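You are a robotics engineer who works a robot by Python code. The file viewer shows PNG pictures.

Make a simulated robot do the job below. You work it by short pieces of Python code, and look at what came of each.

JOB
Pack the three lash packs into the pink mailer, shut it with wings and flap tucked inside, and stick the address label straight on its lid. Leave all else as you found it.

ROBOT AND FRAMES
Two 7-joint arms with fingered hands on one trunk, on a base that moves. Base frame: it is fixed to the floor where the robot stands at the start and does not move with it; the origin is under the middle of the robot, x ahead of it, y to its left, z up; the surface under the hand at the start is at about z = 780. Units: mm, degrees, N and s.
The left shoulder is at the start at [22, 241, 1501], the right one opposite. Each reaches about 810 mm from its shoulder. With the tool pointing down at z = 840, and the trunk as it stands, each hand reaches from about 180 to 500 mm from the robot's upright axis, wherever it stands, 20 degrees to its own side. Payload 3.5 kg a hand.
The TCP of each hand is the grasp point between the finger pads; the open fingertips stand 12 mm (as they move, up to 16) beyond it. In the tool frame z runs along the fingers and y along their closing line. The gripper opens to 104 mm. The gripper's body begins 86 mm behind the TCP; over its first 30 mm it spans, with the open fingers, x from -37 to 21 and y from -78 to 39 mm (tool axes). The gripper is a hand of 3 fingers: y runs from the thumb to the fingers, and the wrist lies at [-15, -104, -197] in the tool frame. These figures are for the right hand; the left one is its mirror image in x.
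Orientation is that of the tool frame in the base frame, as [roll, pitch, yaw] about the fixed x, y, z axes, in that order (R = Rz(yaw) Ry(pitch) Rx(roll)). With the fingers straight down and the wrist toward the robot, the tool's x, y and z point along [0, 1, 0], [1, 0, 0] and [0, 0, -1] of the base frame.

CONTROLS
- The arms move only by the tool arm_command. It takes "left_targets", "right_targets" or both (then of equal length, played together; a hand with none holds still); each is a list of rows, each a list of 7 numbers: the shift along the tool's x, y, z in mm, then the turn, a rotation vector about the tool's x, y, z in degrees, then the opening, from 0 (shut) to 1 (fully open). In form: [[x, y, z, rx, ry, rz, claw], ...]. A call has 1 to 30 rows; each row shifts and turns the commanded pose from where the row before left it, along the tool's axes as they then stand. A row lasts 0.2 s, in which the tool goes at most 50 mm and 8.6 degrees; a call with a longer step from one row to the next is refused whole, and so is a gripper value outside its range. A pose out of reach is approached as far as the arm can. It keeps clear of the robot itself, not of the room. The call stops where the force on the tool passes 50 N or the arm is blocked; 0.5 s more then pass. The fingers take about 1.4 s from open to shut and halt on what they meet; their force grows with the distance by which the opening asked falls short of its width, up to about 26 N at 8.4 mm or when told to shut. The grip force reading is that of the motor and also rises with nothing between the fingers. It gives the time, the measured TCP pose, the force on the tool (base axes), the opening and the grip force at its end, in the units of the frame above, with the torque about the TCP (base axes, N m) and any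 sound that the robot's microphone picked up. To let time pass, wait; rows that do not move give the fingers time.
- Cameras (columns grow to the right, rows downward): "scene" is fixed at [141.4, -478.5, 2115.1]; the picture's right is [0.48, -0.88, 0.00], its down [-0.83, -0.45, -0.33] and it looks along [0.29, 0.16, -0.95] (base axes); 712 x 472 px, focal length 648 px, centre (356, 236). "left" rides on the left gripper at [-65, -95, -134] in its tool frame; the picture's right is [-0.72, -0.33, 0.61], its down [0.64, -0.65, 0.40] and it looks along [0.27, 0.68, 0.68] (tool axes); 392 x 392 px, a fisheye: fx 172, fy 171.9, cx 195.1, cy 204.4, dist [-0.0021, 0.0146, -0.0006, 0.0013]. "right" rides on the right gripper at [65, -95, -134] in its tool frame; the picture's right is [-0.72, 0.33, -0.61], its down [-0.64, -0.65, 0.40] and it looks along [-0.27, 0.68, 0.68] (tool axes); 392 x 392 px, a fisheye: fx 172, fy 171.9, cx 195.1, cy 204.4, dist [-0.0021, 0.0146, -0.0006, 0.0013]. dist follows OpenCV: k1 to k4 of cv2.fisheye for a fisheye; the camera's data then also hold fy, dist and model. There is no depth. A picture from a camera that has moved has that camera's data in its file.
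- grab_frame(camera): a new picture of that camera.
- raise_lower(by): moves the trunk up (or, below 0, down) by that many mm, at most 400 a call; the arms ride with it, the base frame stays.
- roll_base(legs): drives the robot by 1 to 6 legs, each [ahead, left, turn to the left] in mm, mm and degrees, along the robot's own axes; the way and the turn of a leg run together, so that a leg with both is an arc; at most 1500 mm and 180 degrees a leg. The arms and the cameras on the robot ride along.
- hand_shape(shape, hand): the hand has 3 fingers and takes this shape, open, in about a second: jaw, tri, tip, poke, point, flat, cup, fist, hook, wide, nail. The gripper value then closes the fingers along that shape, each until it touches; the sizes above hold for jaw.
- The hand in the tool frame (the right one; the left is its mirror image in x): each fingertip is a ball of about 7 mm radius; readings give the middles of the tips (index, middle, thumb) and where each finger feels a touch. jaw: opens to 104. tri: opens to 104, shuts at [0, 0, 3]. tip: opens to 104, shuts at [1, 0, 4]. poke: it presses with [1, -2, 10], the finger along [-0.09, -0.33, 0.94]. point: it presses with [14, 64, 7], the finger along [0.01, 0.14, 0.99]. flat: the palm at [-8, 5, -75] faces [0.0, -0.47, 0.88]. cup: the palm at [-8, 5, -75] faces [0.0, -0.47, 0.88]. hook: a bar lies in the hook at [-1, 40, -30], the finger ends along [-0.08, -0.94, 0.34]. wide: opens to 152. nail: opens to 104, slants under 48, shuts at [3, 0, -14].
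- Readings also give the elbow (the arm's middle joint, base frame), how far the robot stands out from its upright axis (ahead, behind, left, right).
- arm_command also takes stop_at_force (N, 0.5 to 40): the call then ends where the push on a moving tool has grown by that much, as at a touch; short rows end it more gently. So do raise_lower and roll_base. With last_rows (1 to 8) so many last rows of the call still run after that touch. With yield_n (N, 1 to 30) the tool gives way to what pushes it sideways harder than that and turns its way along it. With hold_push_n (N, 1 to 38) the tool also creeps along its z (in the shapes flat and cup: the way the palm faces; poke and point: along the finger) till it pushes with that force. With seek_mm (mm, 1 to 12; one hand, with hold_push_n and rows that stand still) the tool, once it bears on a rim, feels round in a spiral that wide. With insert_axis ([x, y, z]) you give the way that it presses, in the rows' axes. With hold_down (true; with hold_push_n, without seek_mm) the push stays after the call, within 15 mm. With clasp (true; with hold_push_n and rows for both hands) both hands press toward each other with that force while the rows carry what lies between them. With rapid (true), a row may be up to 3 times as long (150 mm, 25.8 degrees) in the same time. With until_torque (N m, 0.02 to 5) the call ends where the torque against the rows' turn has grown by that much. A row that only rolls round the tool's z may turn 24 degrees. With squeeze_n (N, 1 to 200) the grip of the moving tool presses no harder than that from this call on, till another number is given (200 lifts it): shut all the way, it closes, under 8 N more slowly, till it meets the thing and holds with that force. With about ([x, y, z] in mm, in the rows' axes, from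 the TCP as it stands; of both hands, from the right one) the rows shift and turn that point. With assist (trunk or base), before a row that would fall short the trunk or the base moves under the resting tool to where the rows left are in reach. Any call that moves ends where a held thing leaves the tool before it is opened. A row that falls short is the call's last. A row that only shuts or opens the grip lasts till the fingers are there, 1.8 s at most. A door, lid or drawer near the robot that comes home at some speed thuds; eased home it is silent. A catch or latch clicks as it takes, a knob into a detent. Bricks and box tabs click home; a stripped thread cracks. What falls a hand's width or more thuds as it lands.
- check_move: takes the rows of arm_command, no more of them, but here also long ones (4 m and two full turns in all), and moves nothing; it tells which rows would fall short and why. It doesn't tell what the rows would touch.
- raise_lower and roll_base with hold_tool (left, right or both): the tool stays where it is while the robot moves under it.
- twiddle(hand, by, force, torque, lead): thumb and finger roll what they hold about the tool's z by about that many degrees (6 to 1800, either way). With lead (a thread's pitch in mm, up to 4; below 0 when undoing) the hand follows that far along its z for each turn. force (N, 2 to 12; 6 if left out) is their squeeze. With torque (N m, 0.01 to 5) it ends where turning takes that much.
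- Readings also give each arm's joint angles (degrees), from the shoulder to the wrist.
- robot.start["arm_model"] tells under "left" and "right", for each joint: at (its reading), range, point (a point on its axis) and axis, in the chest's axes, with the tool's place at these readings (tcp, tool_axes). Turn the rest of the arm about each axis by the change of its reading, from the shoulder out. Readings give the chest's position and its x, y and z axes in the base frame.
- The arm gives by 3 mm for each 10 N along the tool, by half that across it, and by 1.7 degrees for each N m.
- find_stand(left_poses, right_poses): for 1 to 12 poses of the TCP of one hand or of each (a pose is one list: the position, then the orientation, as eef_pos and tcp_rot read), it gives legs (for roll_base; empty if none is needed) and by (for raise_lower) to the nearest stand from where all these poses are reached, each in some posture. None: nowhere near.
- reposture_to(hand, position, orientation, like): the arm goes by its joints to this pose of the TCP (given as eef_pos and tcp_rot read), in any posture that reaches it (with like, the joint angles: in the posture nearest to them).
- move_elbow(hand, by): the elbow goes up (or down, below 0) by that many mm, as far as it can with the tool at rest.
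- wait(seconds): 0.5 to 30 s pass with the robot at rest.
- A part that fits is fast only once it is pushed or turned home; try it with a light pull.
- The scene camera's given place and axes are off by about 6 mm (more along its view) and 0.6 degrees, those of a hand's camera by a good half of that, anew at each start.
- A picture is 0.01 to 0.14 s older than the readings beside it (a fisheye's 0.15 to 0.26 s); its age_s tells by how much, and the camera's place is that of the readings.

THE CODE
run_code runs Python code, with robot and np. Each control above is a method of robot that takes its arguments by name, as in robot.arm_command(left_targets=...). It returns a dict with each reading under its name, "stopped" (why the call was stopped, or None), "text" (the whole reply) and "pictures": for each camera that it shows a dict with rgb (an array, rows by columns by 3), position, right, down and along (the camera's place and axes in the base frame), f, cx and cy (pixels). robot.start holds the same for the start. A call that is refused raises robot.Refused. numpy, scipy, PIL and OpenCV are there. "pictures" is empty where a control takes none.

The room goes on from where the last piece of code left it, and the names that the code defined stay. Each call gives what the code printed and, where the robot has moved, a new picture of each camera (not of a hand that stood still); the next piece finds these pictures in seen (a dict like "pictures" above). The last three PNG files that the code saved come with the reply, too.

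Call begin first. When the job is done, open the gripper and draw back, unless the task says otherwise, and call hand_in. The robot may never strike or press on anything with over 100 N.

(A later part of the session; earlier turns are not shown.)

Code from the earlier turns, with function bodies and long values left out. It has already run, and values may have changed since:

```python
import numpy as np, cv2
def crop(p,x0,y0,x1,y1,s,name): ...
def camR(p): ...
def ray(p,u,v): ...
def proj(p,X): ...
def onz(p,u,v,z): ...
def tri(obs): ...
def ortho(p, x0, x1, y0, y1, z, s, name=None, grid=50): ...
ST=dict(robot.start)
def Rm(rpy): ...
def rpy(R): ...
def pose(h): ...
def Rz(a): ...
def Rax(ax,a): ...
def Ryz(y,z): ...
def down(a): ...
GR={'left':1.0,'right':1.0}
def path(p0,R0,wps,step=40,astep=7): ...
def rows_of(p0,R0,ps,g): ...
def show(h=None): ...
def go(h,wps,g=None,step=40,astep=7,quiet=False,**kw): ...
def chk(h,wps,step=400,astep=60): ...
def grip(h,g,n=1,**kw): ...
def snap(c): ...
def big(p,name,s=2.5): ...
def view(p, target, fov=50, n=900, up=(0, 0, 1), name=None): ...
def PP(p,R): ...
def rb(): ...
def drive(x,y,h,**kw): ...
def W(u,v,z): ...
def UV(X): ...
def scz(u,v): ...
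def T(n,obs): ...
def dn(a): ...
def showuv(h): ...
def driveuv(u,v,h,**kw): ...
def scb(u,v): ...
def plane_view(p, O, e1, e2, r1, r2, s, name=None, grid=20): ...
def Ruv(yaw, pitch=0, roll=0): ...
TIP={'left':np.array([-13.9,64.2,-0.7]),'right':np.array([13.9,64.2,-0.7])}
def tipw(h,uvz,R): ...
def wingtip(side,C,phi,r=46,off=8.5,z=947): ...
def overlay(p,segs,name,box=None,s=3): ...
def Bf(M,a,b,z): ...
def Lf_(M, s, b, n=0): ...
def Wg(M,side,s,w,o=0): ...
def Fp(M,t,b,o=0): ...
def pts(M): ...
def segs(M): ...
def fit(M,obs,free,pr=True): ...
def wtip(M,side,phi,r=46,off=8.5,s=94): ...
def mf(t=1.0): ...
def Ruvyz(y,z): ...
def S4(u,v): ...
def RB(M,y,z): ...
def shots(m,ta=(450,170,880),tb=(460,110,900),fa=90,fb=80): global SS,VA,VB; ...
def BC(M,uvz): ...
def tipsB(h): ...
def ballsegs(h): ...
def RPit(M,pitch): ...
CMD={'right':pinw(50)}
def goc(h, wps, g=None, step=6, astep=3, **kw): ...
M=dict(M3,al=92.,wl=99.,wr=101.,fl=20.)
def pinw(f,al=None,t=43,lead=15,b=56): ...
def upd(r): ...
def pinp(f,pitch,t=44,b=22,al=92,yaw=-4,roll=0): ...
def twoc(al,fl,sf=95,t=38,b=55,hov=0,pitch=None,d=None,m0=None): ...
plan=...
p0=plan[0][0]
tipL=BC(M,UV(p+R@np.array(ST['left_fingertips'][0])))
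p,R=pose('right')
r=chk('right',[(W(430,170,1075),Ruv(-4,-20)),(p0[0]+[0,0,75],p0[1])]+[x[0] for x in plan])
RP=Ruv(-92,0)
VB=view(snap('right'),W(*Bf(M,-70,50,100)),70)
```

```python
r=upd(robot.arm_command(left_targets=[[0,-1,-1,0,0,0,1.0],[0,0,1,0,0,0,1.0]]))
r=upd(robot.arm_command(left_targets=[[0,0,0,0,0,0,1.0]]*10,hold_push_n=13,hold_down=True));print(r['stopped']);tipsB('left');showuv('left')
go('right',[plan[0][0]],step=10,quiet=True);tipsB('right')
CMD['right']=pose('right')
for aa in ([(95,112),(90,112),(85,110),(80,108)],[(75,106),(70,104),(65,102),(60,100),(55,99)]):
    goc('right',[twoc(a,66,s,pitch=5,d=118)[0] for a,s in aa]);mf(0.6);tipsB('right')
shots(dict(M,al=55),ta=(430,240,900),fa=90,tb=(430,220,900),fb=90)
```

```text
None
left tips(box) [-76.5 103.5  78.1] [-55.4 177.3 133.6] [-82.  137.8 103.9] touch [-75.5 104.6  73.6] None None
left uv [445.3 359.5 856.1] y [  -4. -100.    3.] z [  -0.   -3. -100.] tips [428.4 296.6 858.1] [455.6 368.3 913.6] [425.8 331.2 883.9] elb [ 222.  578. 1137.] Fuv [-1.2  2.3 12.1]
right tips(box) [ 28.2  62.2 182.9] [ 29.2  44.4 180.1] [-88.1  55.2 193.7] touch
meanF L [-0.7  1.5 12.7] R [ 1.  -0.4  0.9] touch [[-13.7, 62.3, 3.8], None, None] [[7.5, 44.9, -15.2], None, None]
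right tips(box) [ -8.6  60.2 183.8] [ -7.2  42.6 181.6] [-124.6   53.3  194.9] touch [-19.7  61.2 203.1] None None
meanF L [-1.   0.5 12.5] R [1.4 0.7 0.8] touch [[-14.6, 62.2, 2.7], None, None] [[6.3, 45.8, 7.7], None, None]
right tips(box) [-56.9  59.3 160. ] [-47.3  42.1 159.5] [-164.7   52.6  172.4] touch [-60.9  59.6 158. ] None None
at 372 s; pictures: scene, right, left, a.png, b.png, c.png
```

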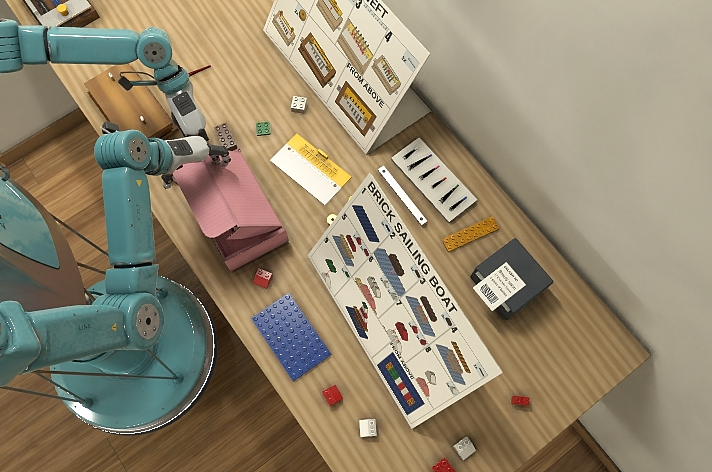

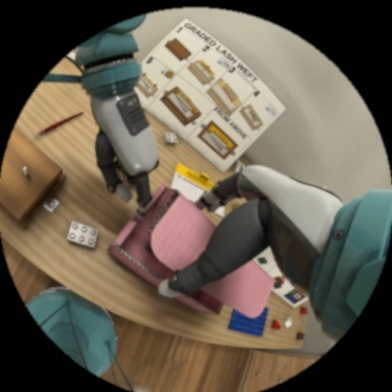

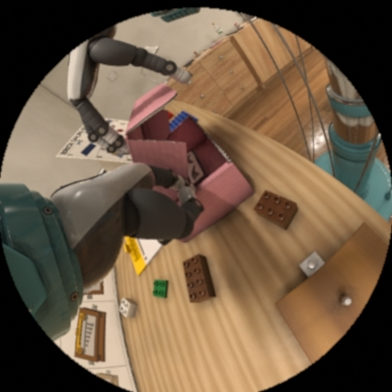

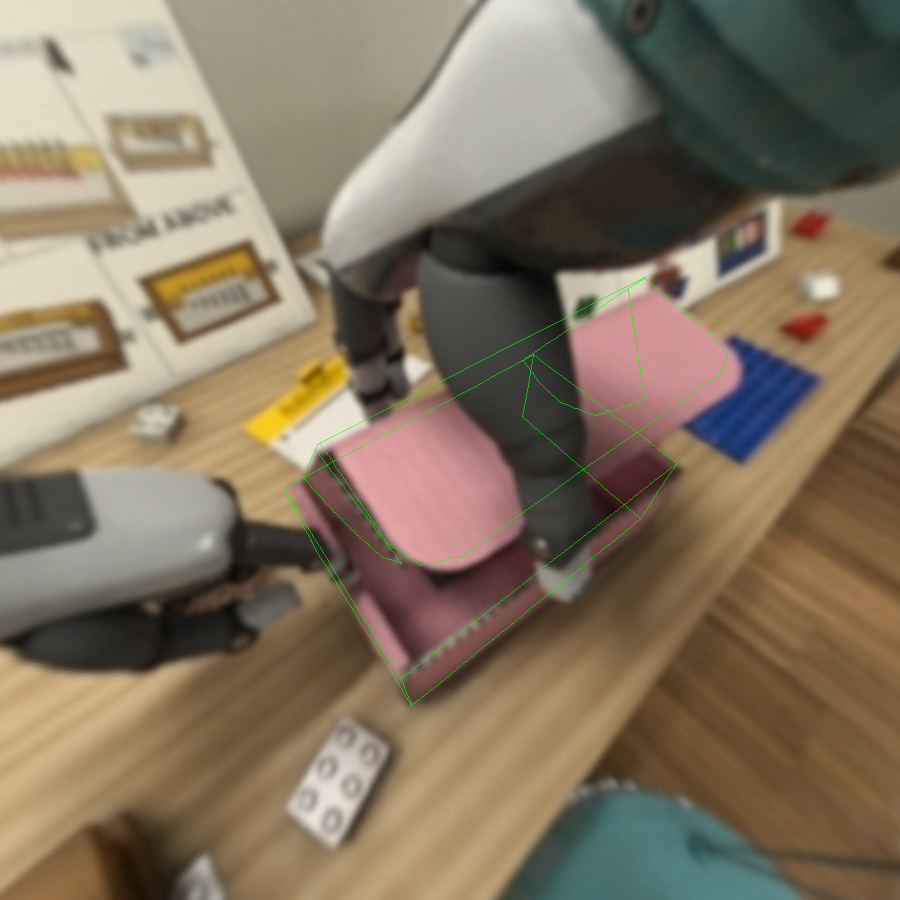

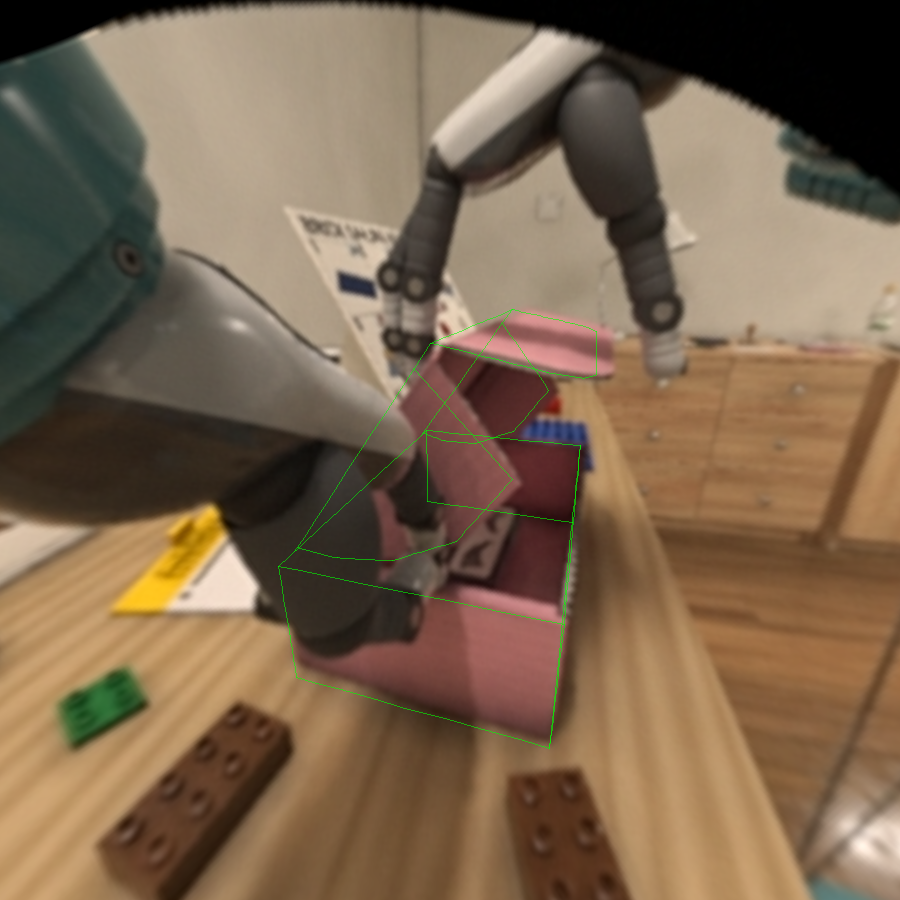

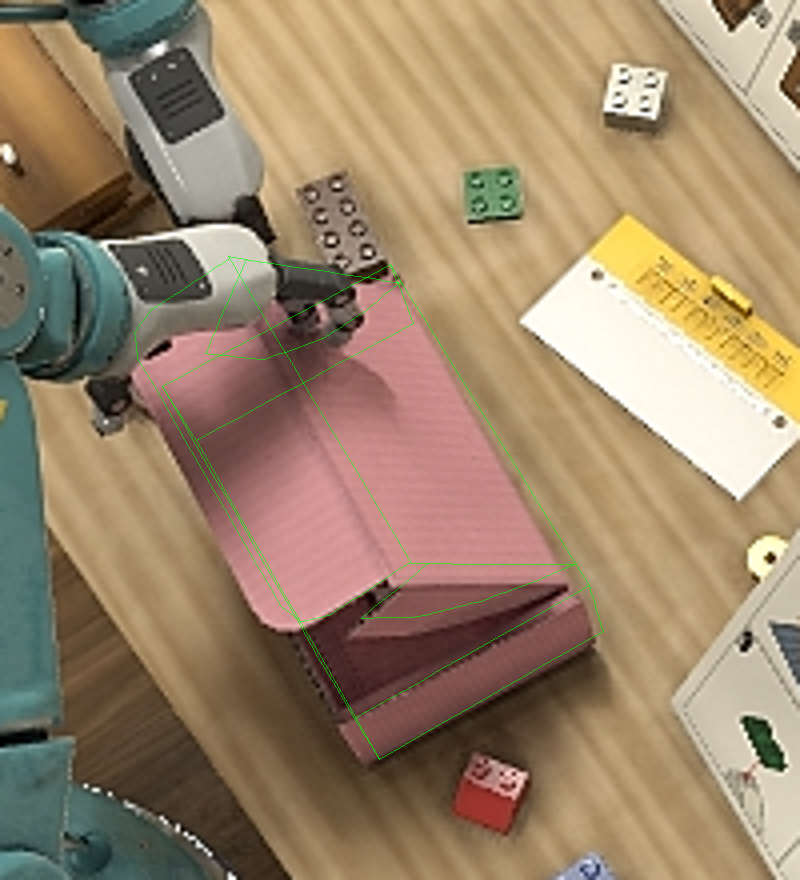

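```python
print(ST['right_fingertips'])
M.update(yaw=-5.8,u=494.5,v=185.5)
goc('right',[twoc(a,66,s,pitch=5,d=118)[0] for a,s in [(50,98),(46,97),(42,96)]]);mf(0.6);tipsB('right')
w,g,pt=twoc(42,66,96,hov=8,t=42)
goc('right',[(CMD['right'][0],w[1]),w],g=[1.0,g],step=3,astep=2) if False else None
# turn about the fingertip first, then close while the fingertip stays put
w1=twoc(42,66,96,pitch=pt,d=118)[0]
goc('right',[w1],astep=2)
goc('right',[w],g=[g],step=2.5);mf(0.6);tipsB('right');print(ST['right_fingertips'])
shots(dict(M,al=42),ta=(410,240,890),fa=70,tb=(410,220,880),fb=80)
```

```text
[[6.0, 49.6, 5.4], [-11.2, 59.2, 5.0], [-0.4, -58.9, 2.0]]
meanF L [ 0.2  0.7 12.9] R [ 0.9 -0.1  1.5] touch [[-14.5, 62.6, 5.0], None, None] [[5.6, 47.3, 8.4], None, None]
right tips(box) [-72.   58.4 144.4] [-64.2  42.  143.2] [-181.7   52.8  155.8] touch [-76.4  58.8 140.7] None None
meanF L [-0.9  1.6 14.2] R [ 1.1 -0.2  0.6] touch [[-14.8, 63.6, 4.7], None, None] [[5.4, 40.6, 9.3], None, None]
right tips(box) [-60.6  60.6 144.8] [-57.6  42.  144. ] [-144.6   53.6  162.3] touch [-65.3  59.4 140.4] None None
[[6.6, 44.3, 4.0], [-12.0, 47.4, 4.2], [-0.5, -41.5, 3.6]]
at 381 s; pictures: scene, right, left, a.png, b.png, c.png
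```

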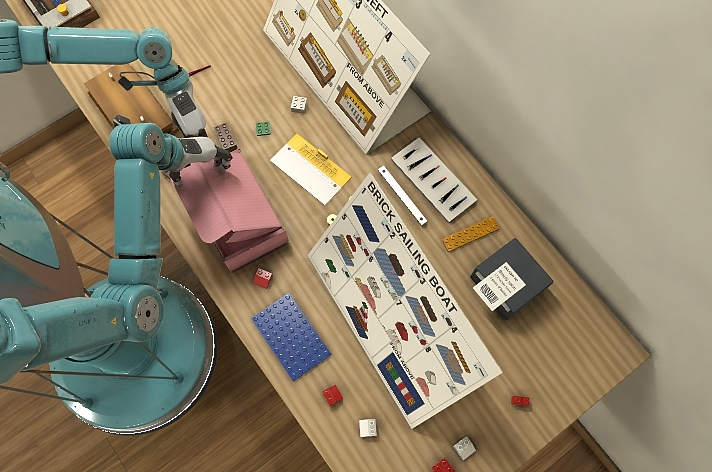

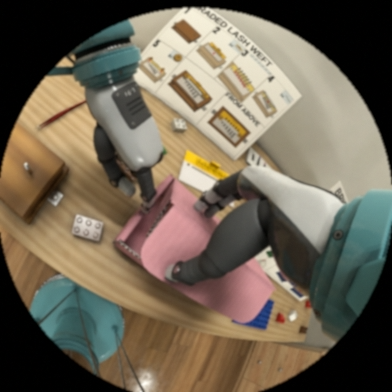

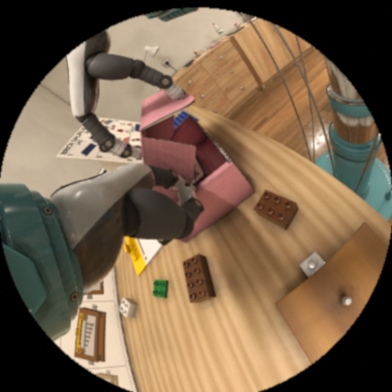

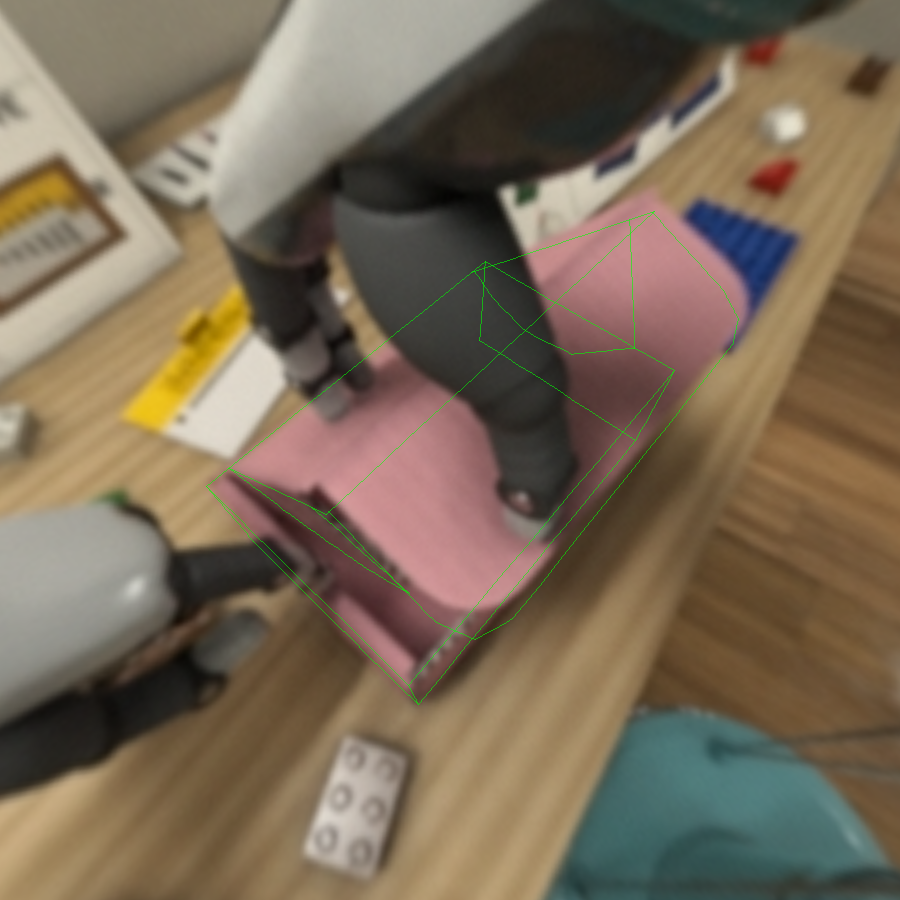

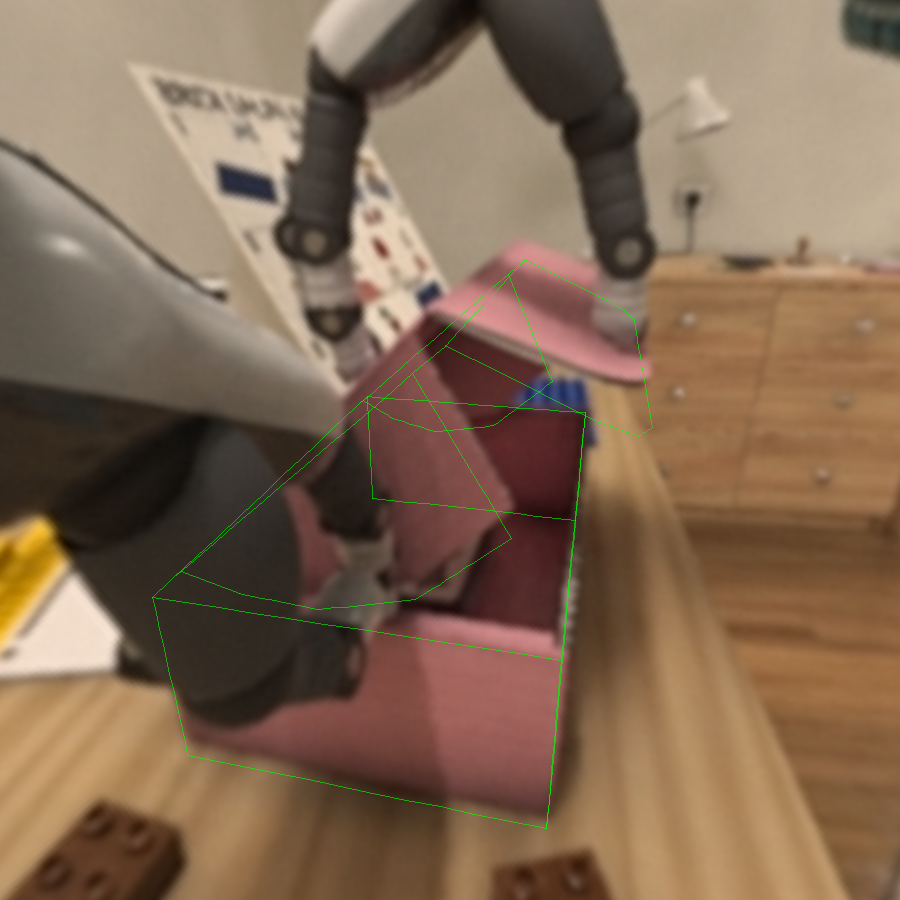

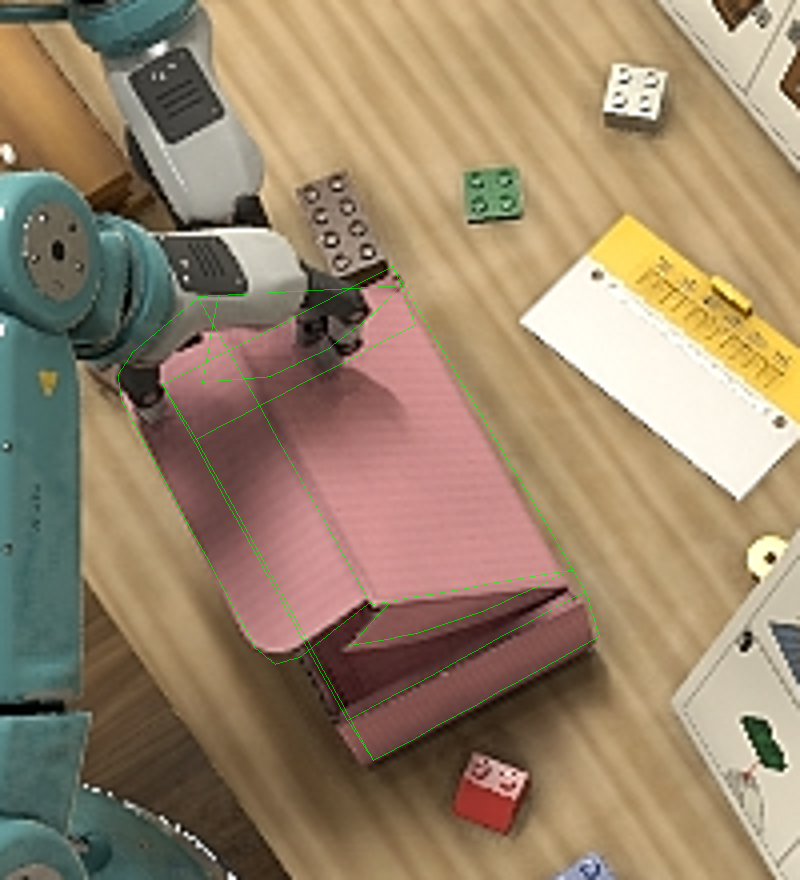

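```python
def run2(lst,**kw):
    ws=[twoc(*x) for x in lst]
    goc('right',[w[0] for w in ws],g=[w[1] for w in ws],step=2.5,astep=2.5,**kw)
    mf(0.6);tipsB('right');print(ST['right_fingertips'],ST['right_finger_gap'],ST['right_grip_force'],GR['right']*104)
run2([(41,70,96,40),(41,78,96,39),(40,86,96,38)])
run2([(39,94,95,38),(38,101,95,38),(37,107,95,38)])
shots(dict(M,al=38,fl=105),ta=(410,240,890),fa=70,tb=(400,220,880),fb=80)
```

```text
meanF L [-0.5 -0.  12.8] R [-0.4  0.1  1.6] touch [[-13.9, 62.8, 4.1], None, None] [[6.4, 27.9, 7.7], None, [-0.4, -28.6, 8.7]]
right tips(box) [-68.3  60.1 143.1] [-65.3  43.1 143.2] [-131.1   54.2  139.6] touch [-71.5  60.3 139.1] None [-127.9   53.7  134.5]
[[6.3, 31.4, 3.9], [-10.7, 34.4, 3.9], [0.1, -31.5, 3.4]] 50.5 0.3 54.36792614392831
meanF L [-0.1  1.5 11.8] R [-2.2  0.6  2. ] touch [[-13.8, 62.6, 3.2], None, None] [None, None, [0.4, -28.0, 6.1]]
right tips(box) [-69.9  59.8 139.3] [-70.7  42.9 138. ] [-131.8   53.7  122.4] touch None None [-125.4   54.4  120.1]
[[5.8, 30.6, 3.4], [-11.1, 29.5, 4.3], [-0.3, -33.5, 2.1]] 48.3 0.0 47.090561298234924
at 385 s; pictures: scene, right, left, a.png, b.png, c.png
```

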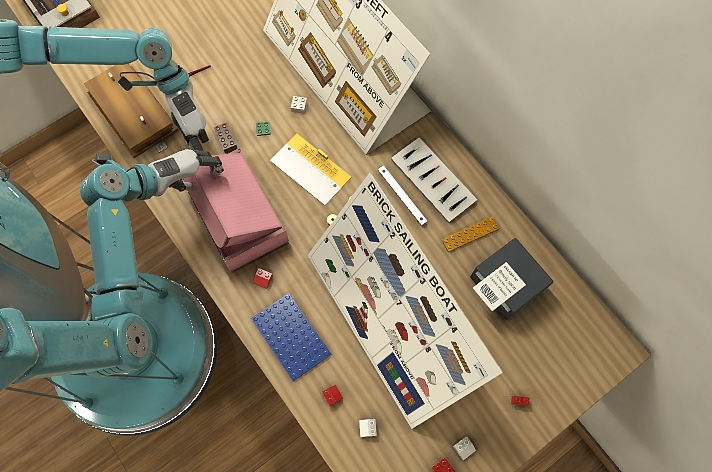

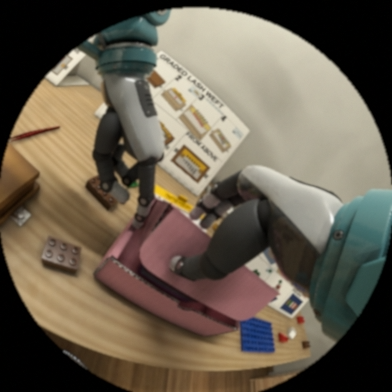

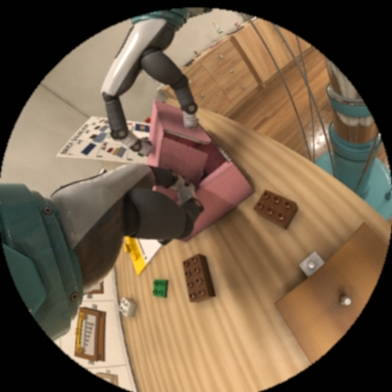

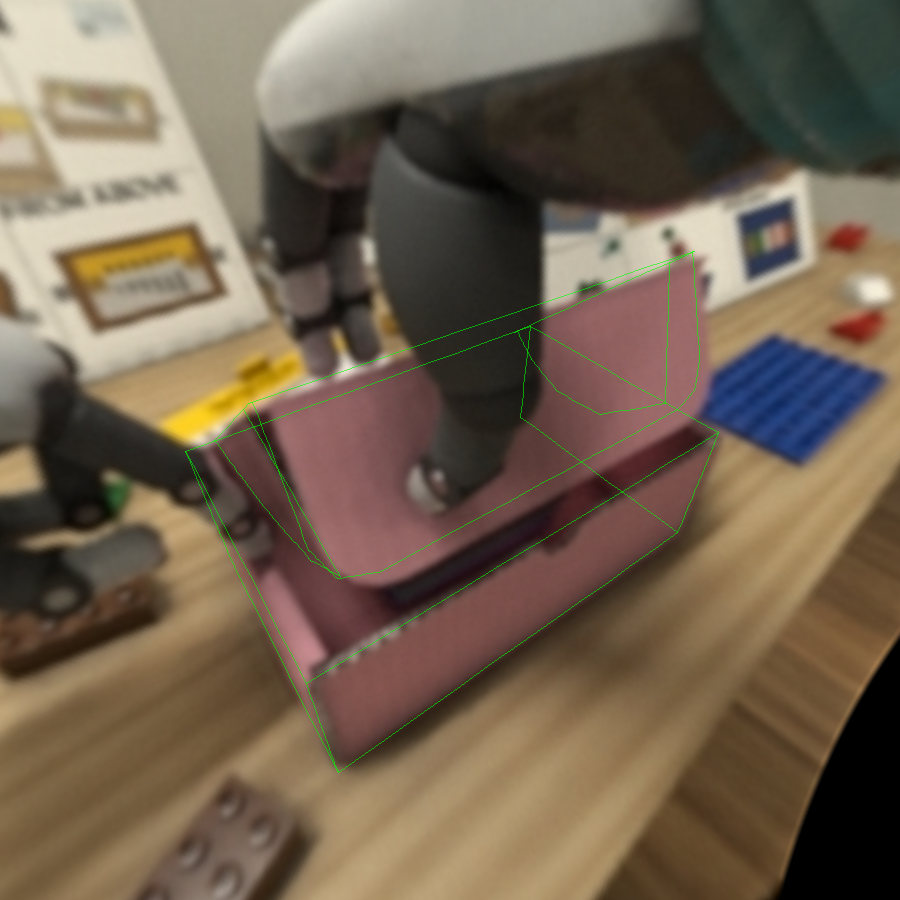

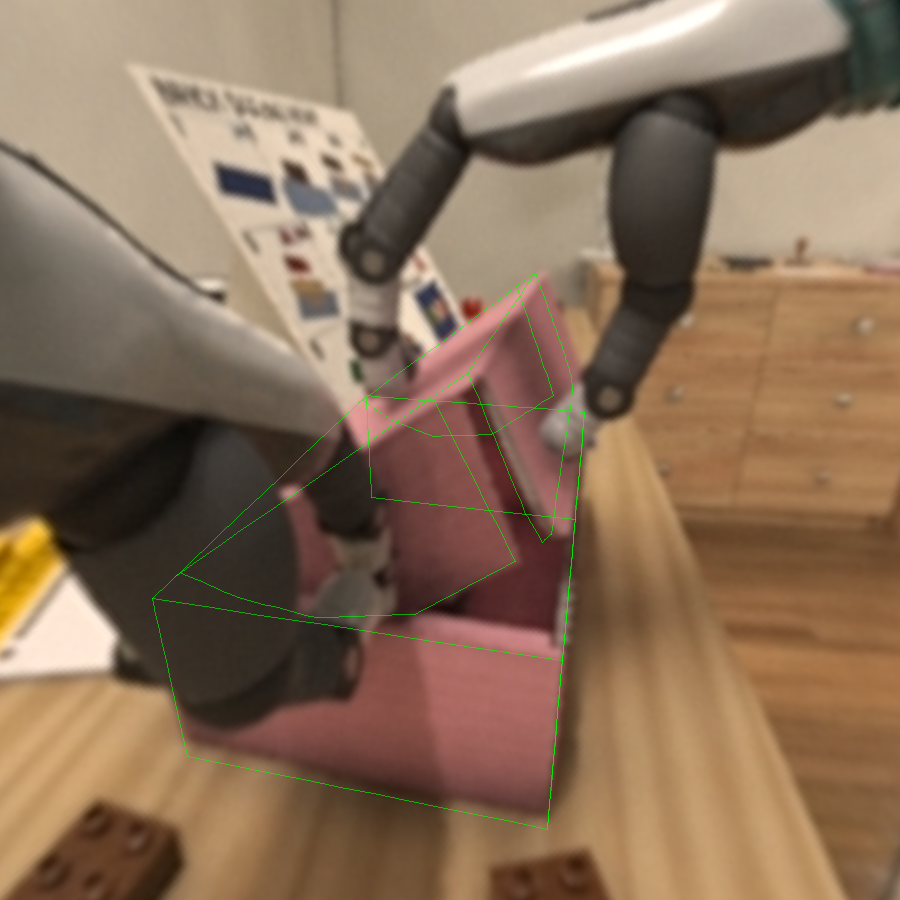

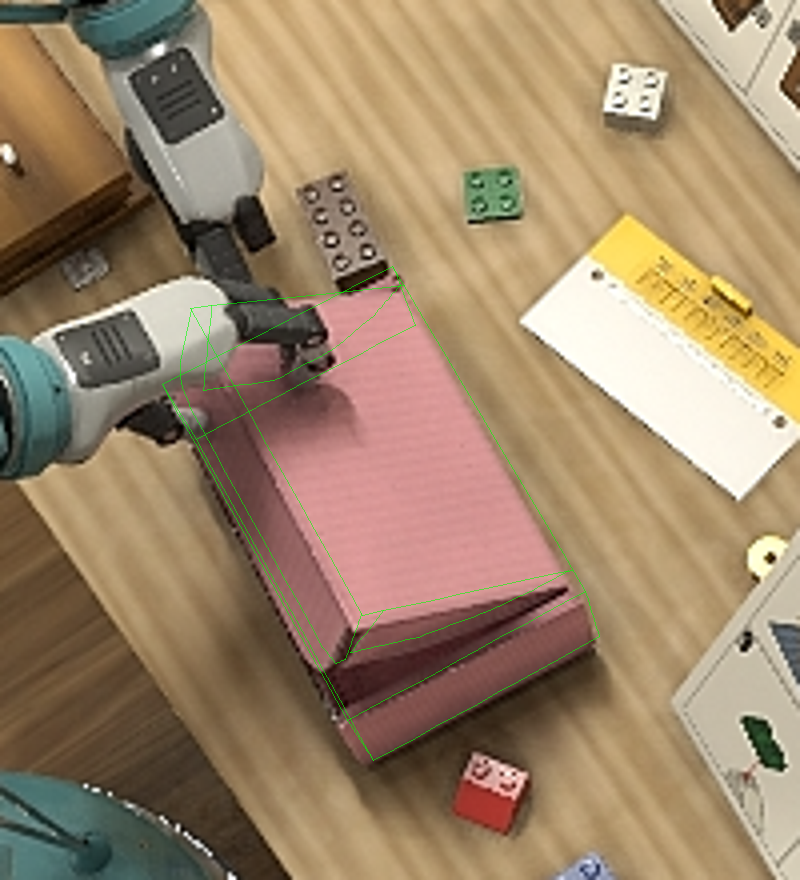

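```python
run2([(36,112,95,39),(35,117,95,39)])
run2([(33,117,94,39),(31,117,93,39)])
shots(dict(M,al=31,fl=112),ta=(380,240,870),fa=50,tb=(380,220,870),fb=70)
```

```text
meanF L [ 0.2  0.3 13.6] R [-3.  -0.   1.7] touch [[-13.7, 62.1, 3.2], None, None] [None, None, [-0.5, -25.6, 7.0]]
right tips(box) [-71.5  60.9 137.6] [-71.   43.3 137.4] [-126.6   54.8  113.4] touch None None [-120.    53.9  112.2]
[[6.5, 29.1, 3.5], [-11.1, 29.4, 3.9], [0.4, -31.1, 3.2]] 44.3 0.0 43.05504871498538
meanF L [-0.1  0.2 13.5] R [-3.   0.6  1.9] touch [[-13.6, 62.2, 3.7], None, None] [None, None, [0.5, -25.1, 6.6]]
right tips(box) [-74.2  61.7 131.8] [-73.8  44.1 131.5] [-127.6   55.4  106.6] touch None None [-121.3   55.8  104.8]
[[6.5, 29.1, 3.5], [-11.1, 29.4, 3.9], [0.1, -29.9, 2.2]] 43.2 0.0 44.11276162873765
at 389 s; pictures: scene, right, a.png, b.png, c.png
```

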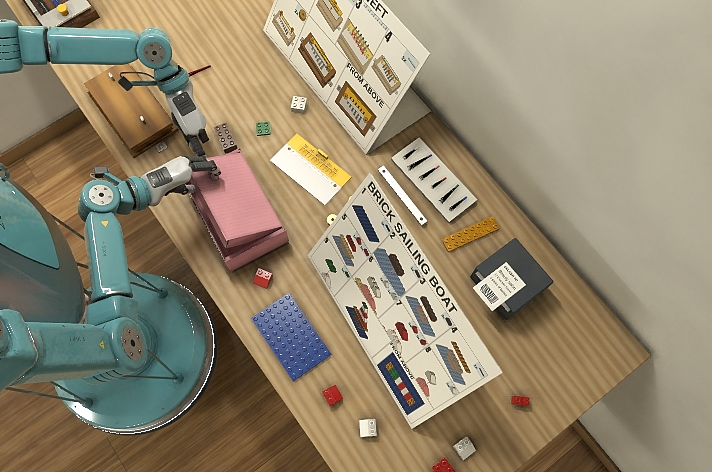

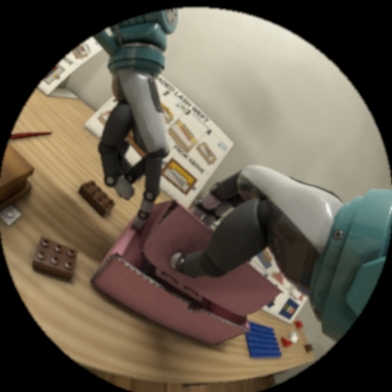

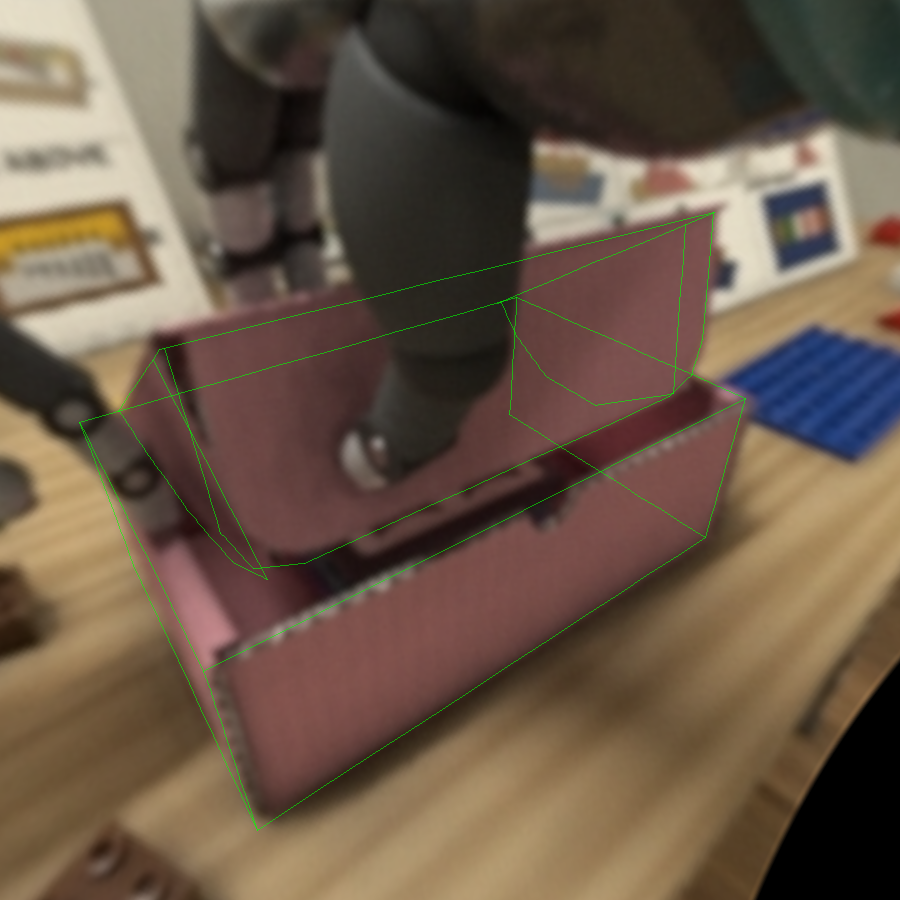

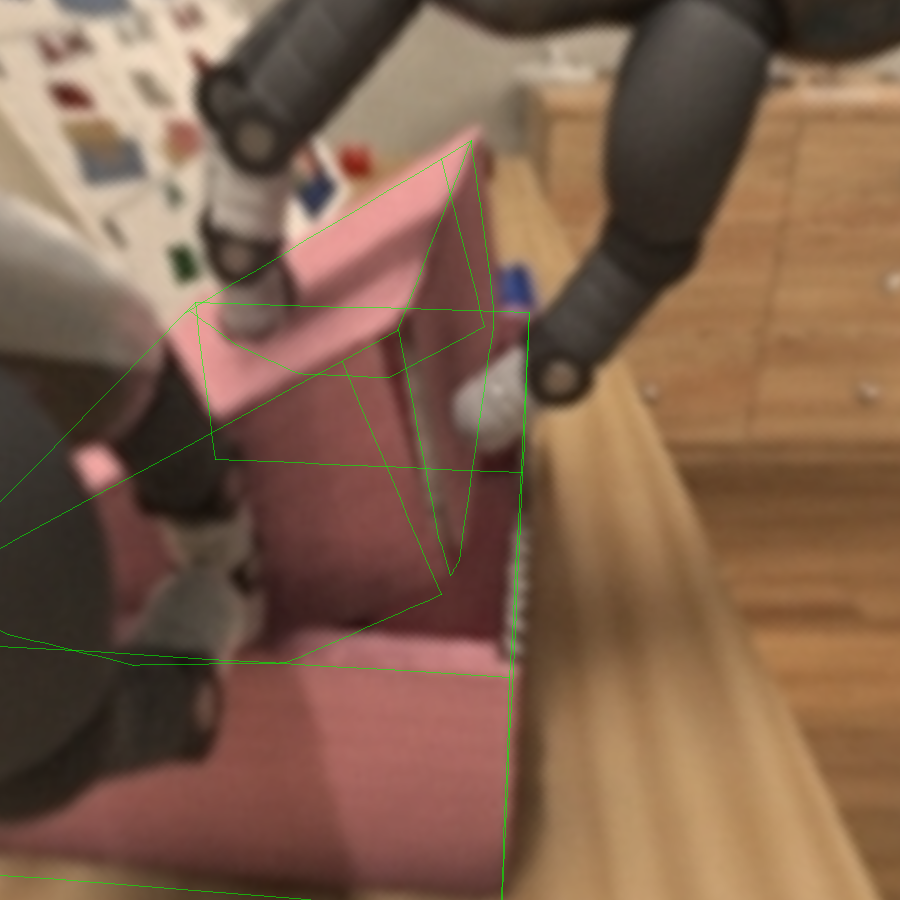

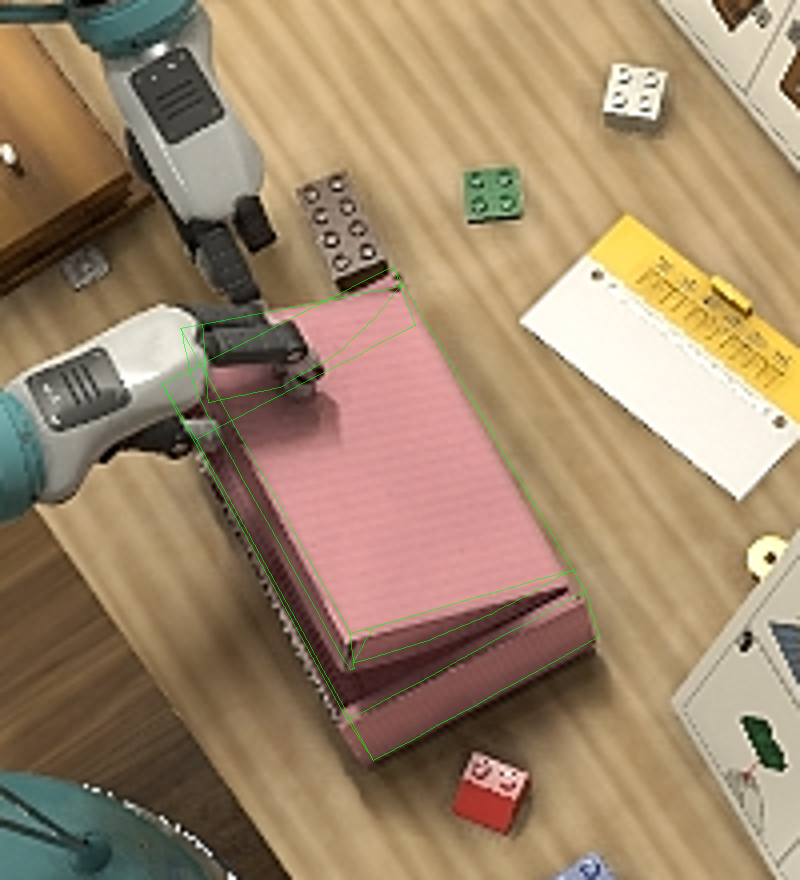

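```python
run2([(28,116,93,39),(25,114,92,37)])
run2([(22,111,92,33),(19,108,92,27)])
shots(dict(M,al=20,fl=105),ta=(380,240,870),fa=50,tb=(380,220,870),fb=70)
```

```text
meanF L [-0.4  0.5 13.6] R [-1.1  1.4  1.4] touch [[-14.4, 63.1, 3.7], None, None] [[6.2, 25.2, 8.1], [-10.7, 24.1, 7.2], [-0.2, -25.9, 7.0]]
right tips(box) [-80.1  58.8 121.8] [-80.   41.6 122.9] [-133.6   53.3   93.2] touch [-81.8  59.4 116.2] [-83.2  42.5 116.4] [-127.1   53.    92.5]
[[5.6, 29.4, 4.0], [-11.5, 30.0, 3.1], [0.1, -31.3, 3.2]] 45.6 0.0 45.155213423003254
meanF L [-0.2  0.4 13.6] R [-1.  -0.6  2. ] touch [[-14.1, 62.2, 3.7], None, None] [[5.6, 24.1, 8.2], [-11.0, 27.0, 10.4], [-0.4, -24.3, 5.5]]
right tips(box) [-84.5  59.1 113.6] [-83.1  43.3 114.3] [-138.5   55.    91.1] touch [-86.7  60.  108.3] [-83.1  43.4 107.5] [-132.1   53.9   91.4]
[[4.7, 28.2, 4.2], [-11.1, 29.7, 4.1], [0.7, -30.3, 3.2]] 43.4 1.1 43.159826069597266
at 393 s; pictures: scene, right, a.png, b.png, c.png
```

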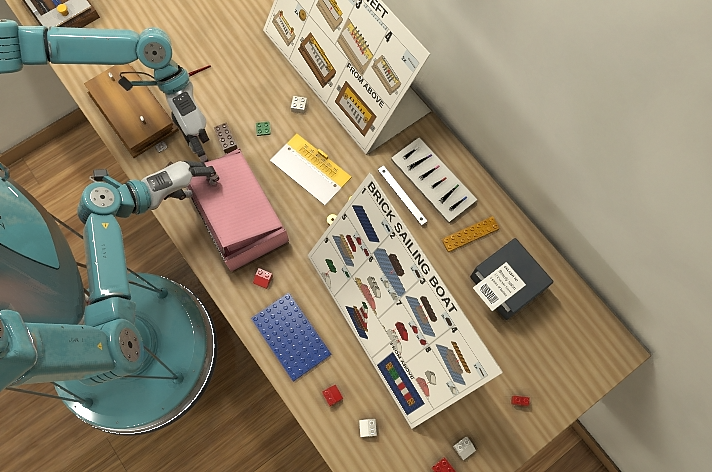

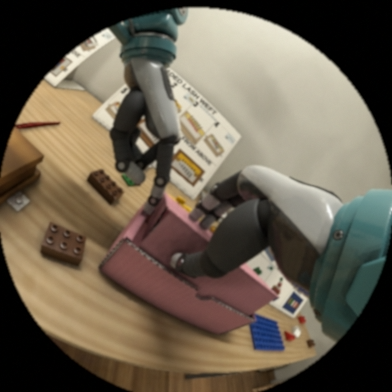

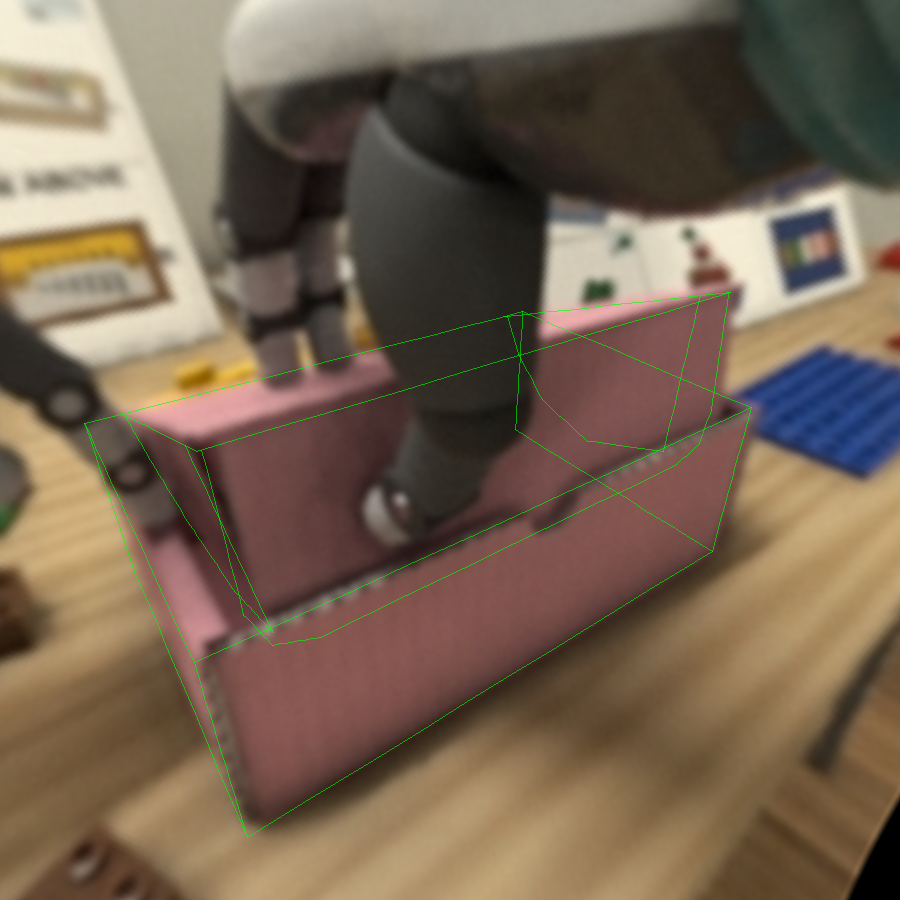

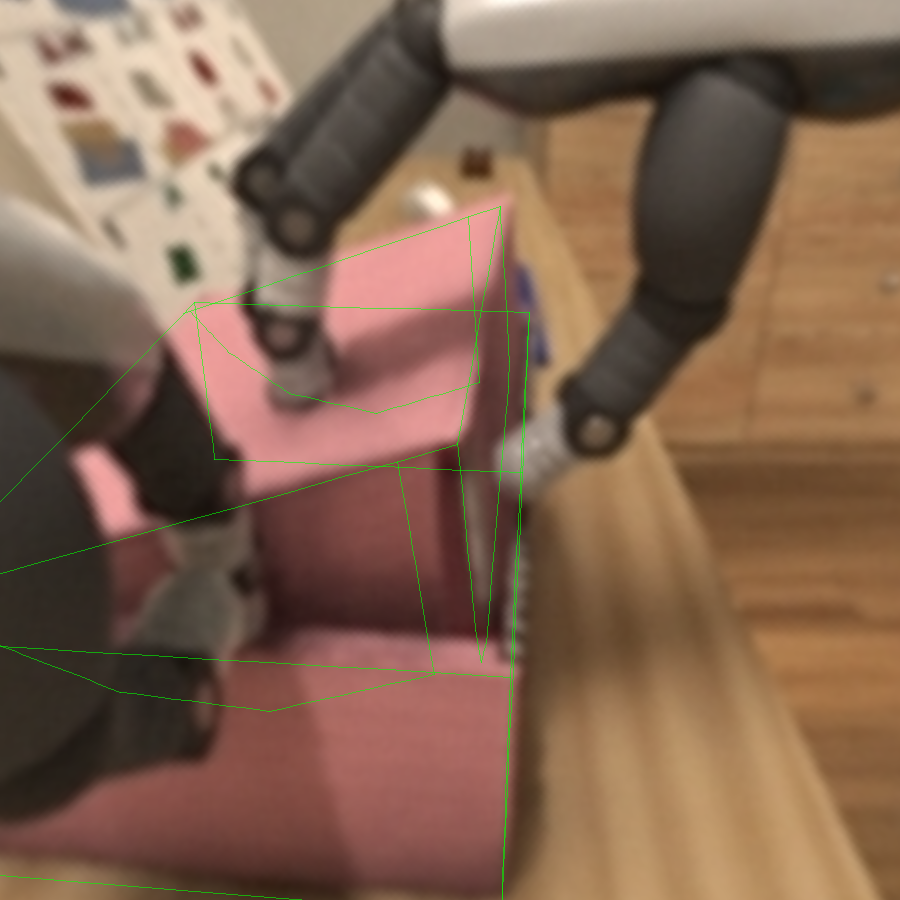

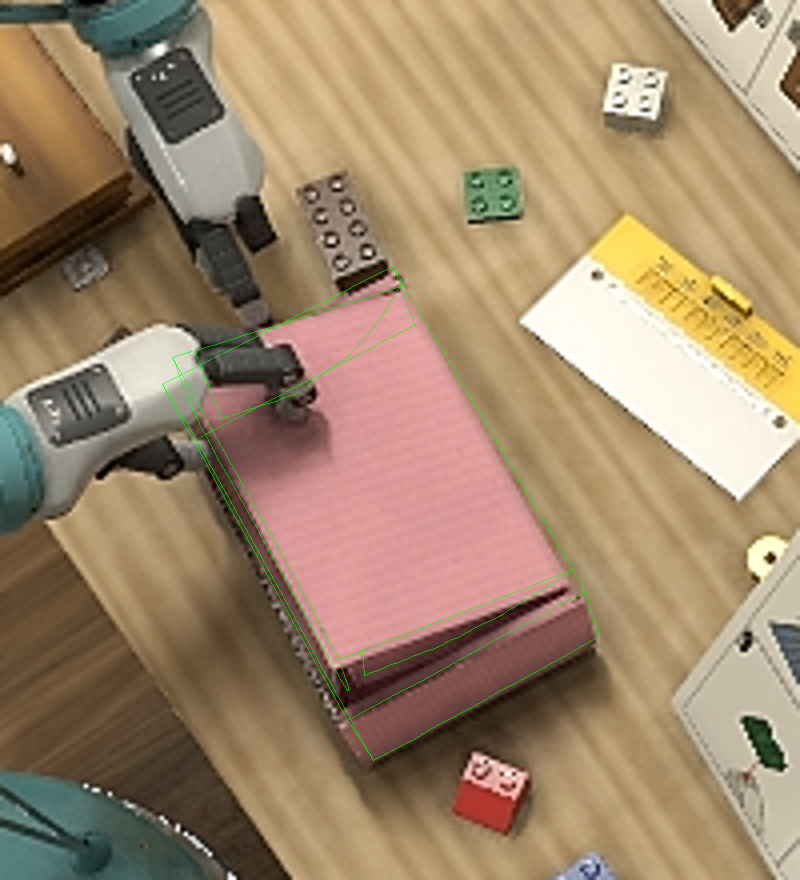

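```python
w,g,pt=twoc(17,105,92,pitch=-15,d=70)
goc('right',[w],g=[g],step=2.5,astep=2);mf(0.6);tipsB('right')
w,g,pt=twoc(12,100,94,pitch=-8,d=76)
goc('right',[w],g=[g],step=2.5,astep=2);mf(0.6);tipsB('right')
p,R=pose('left')
go('left',[(p+[0,0,8],None),(p+W(0,20,20),None),(p+W(-30,70,60),None)],step=8,quiet=True)
mf(0.6)
shots(dict(M,al=12,fl=100),ta=(400,240,860),fa=60,tb=(380,220,860),fb=70)
```

```text
meanF L [-0.3  0.8 13.9] R [0.6 0.4 0.8] touch [[-14.1, 63.1, 3.5], None, None] [None, [-11.7, 35.1, 11.8], None]
right tips(box) [-84.5  60.2 109.6] [-83.5  42.9 109.4] [-153.3   53.4   91.3] touch None [-82.1  42.4 102.2] None
meanF L [-0.7  0.1 13.3] R [ 0.7 -0.4  1.7] touch [[-13.1, 63.2, 3.3], None, None] [None, [-10.0, 38.2, 11.8], None]
right tips(box) [-90.3  59.2 103.9] [-88.8  42.6 103.1] [-165.4   53.    93.9] touch None [-88.   43.8  96.2] None
meanF L [-0.1 -0.1 -0.3] R [-0.3 -0.1  0.1] touch None None
at 401 s; pictures: scene, right, left, a.png, b.png, c.png
```

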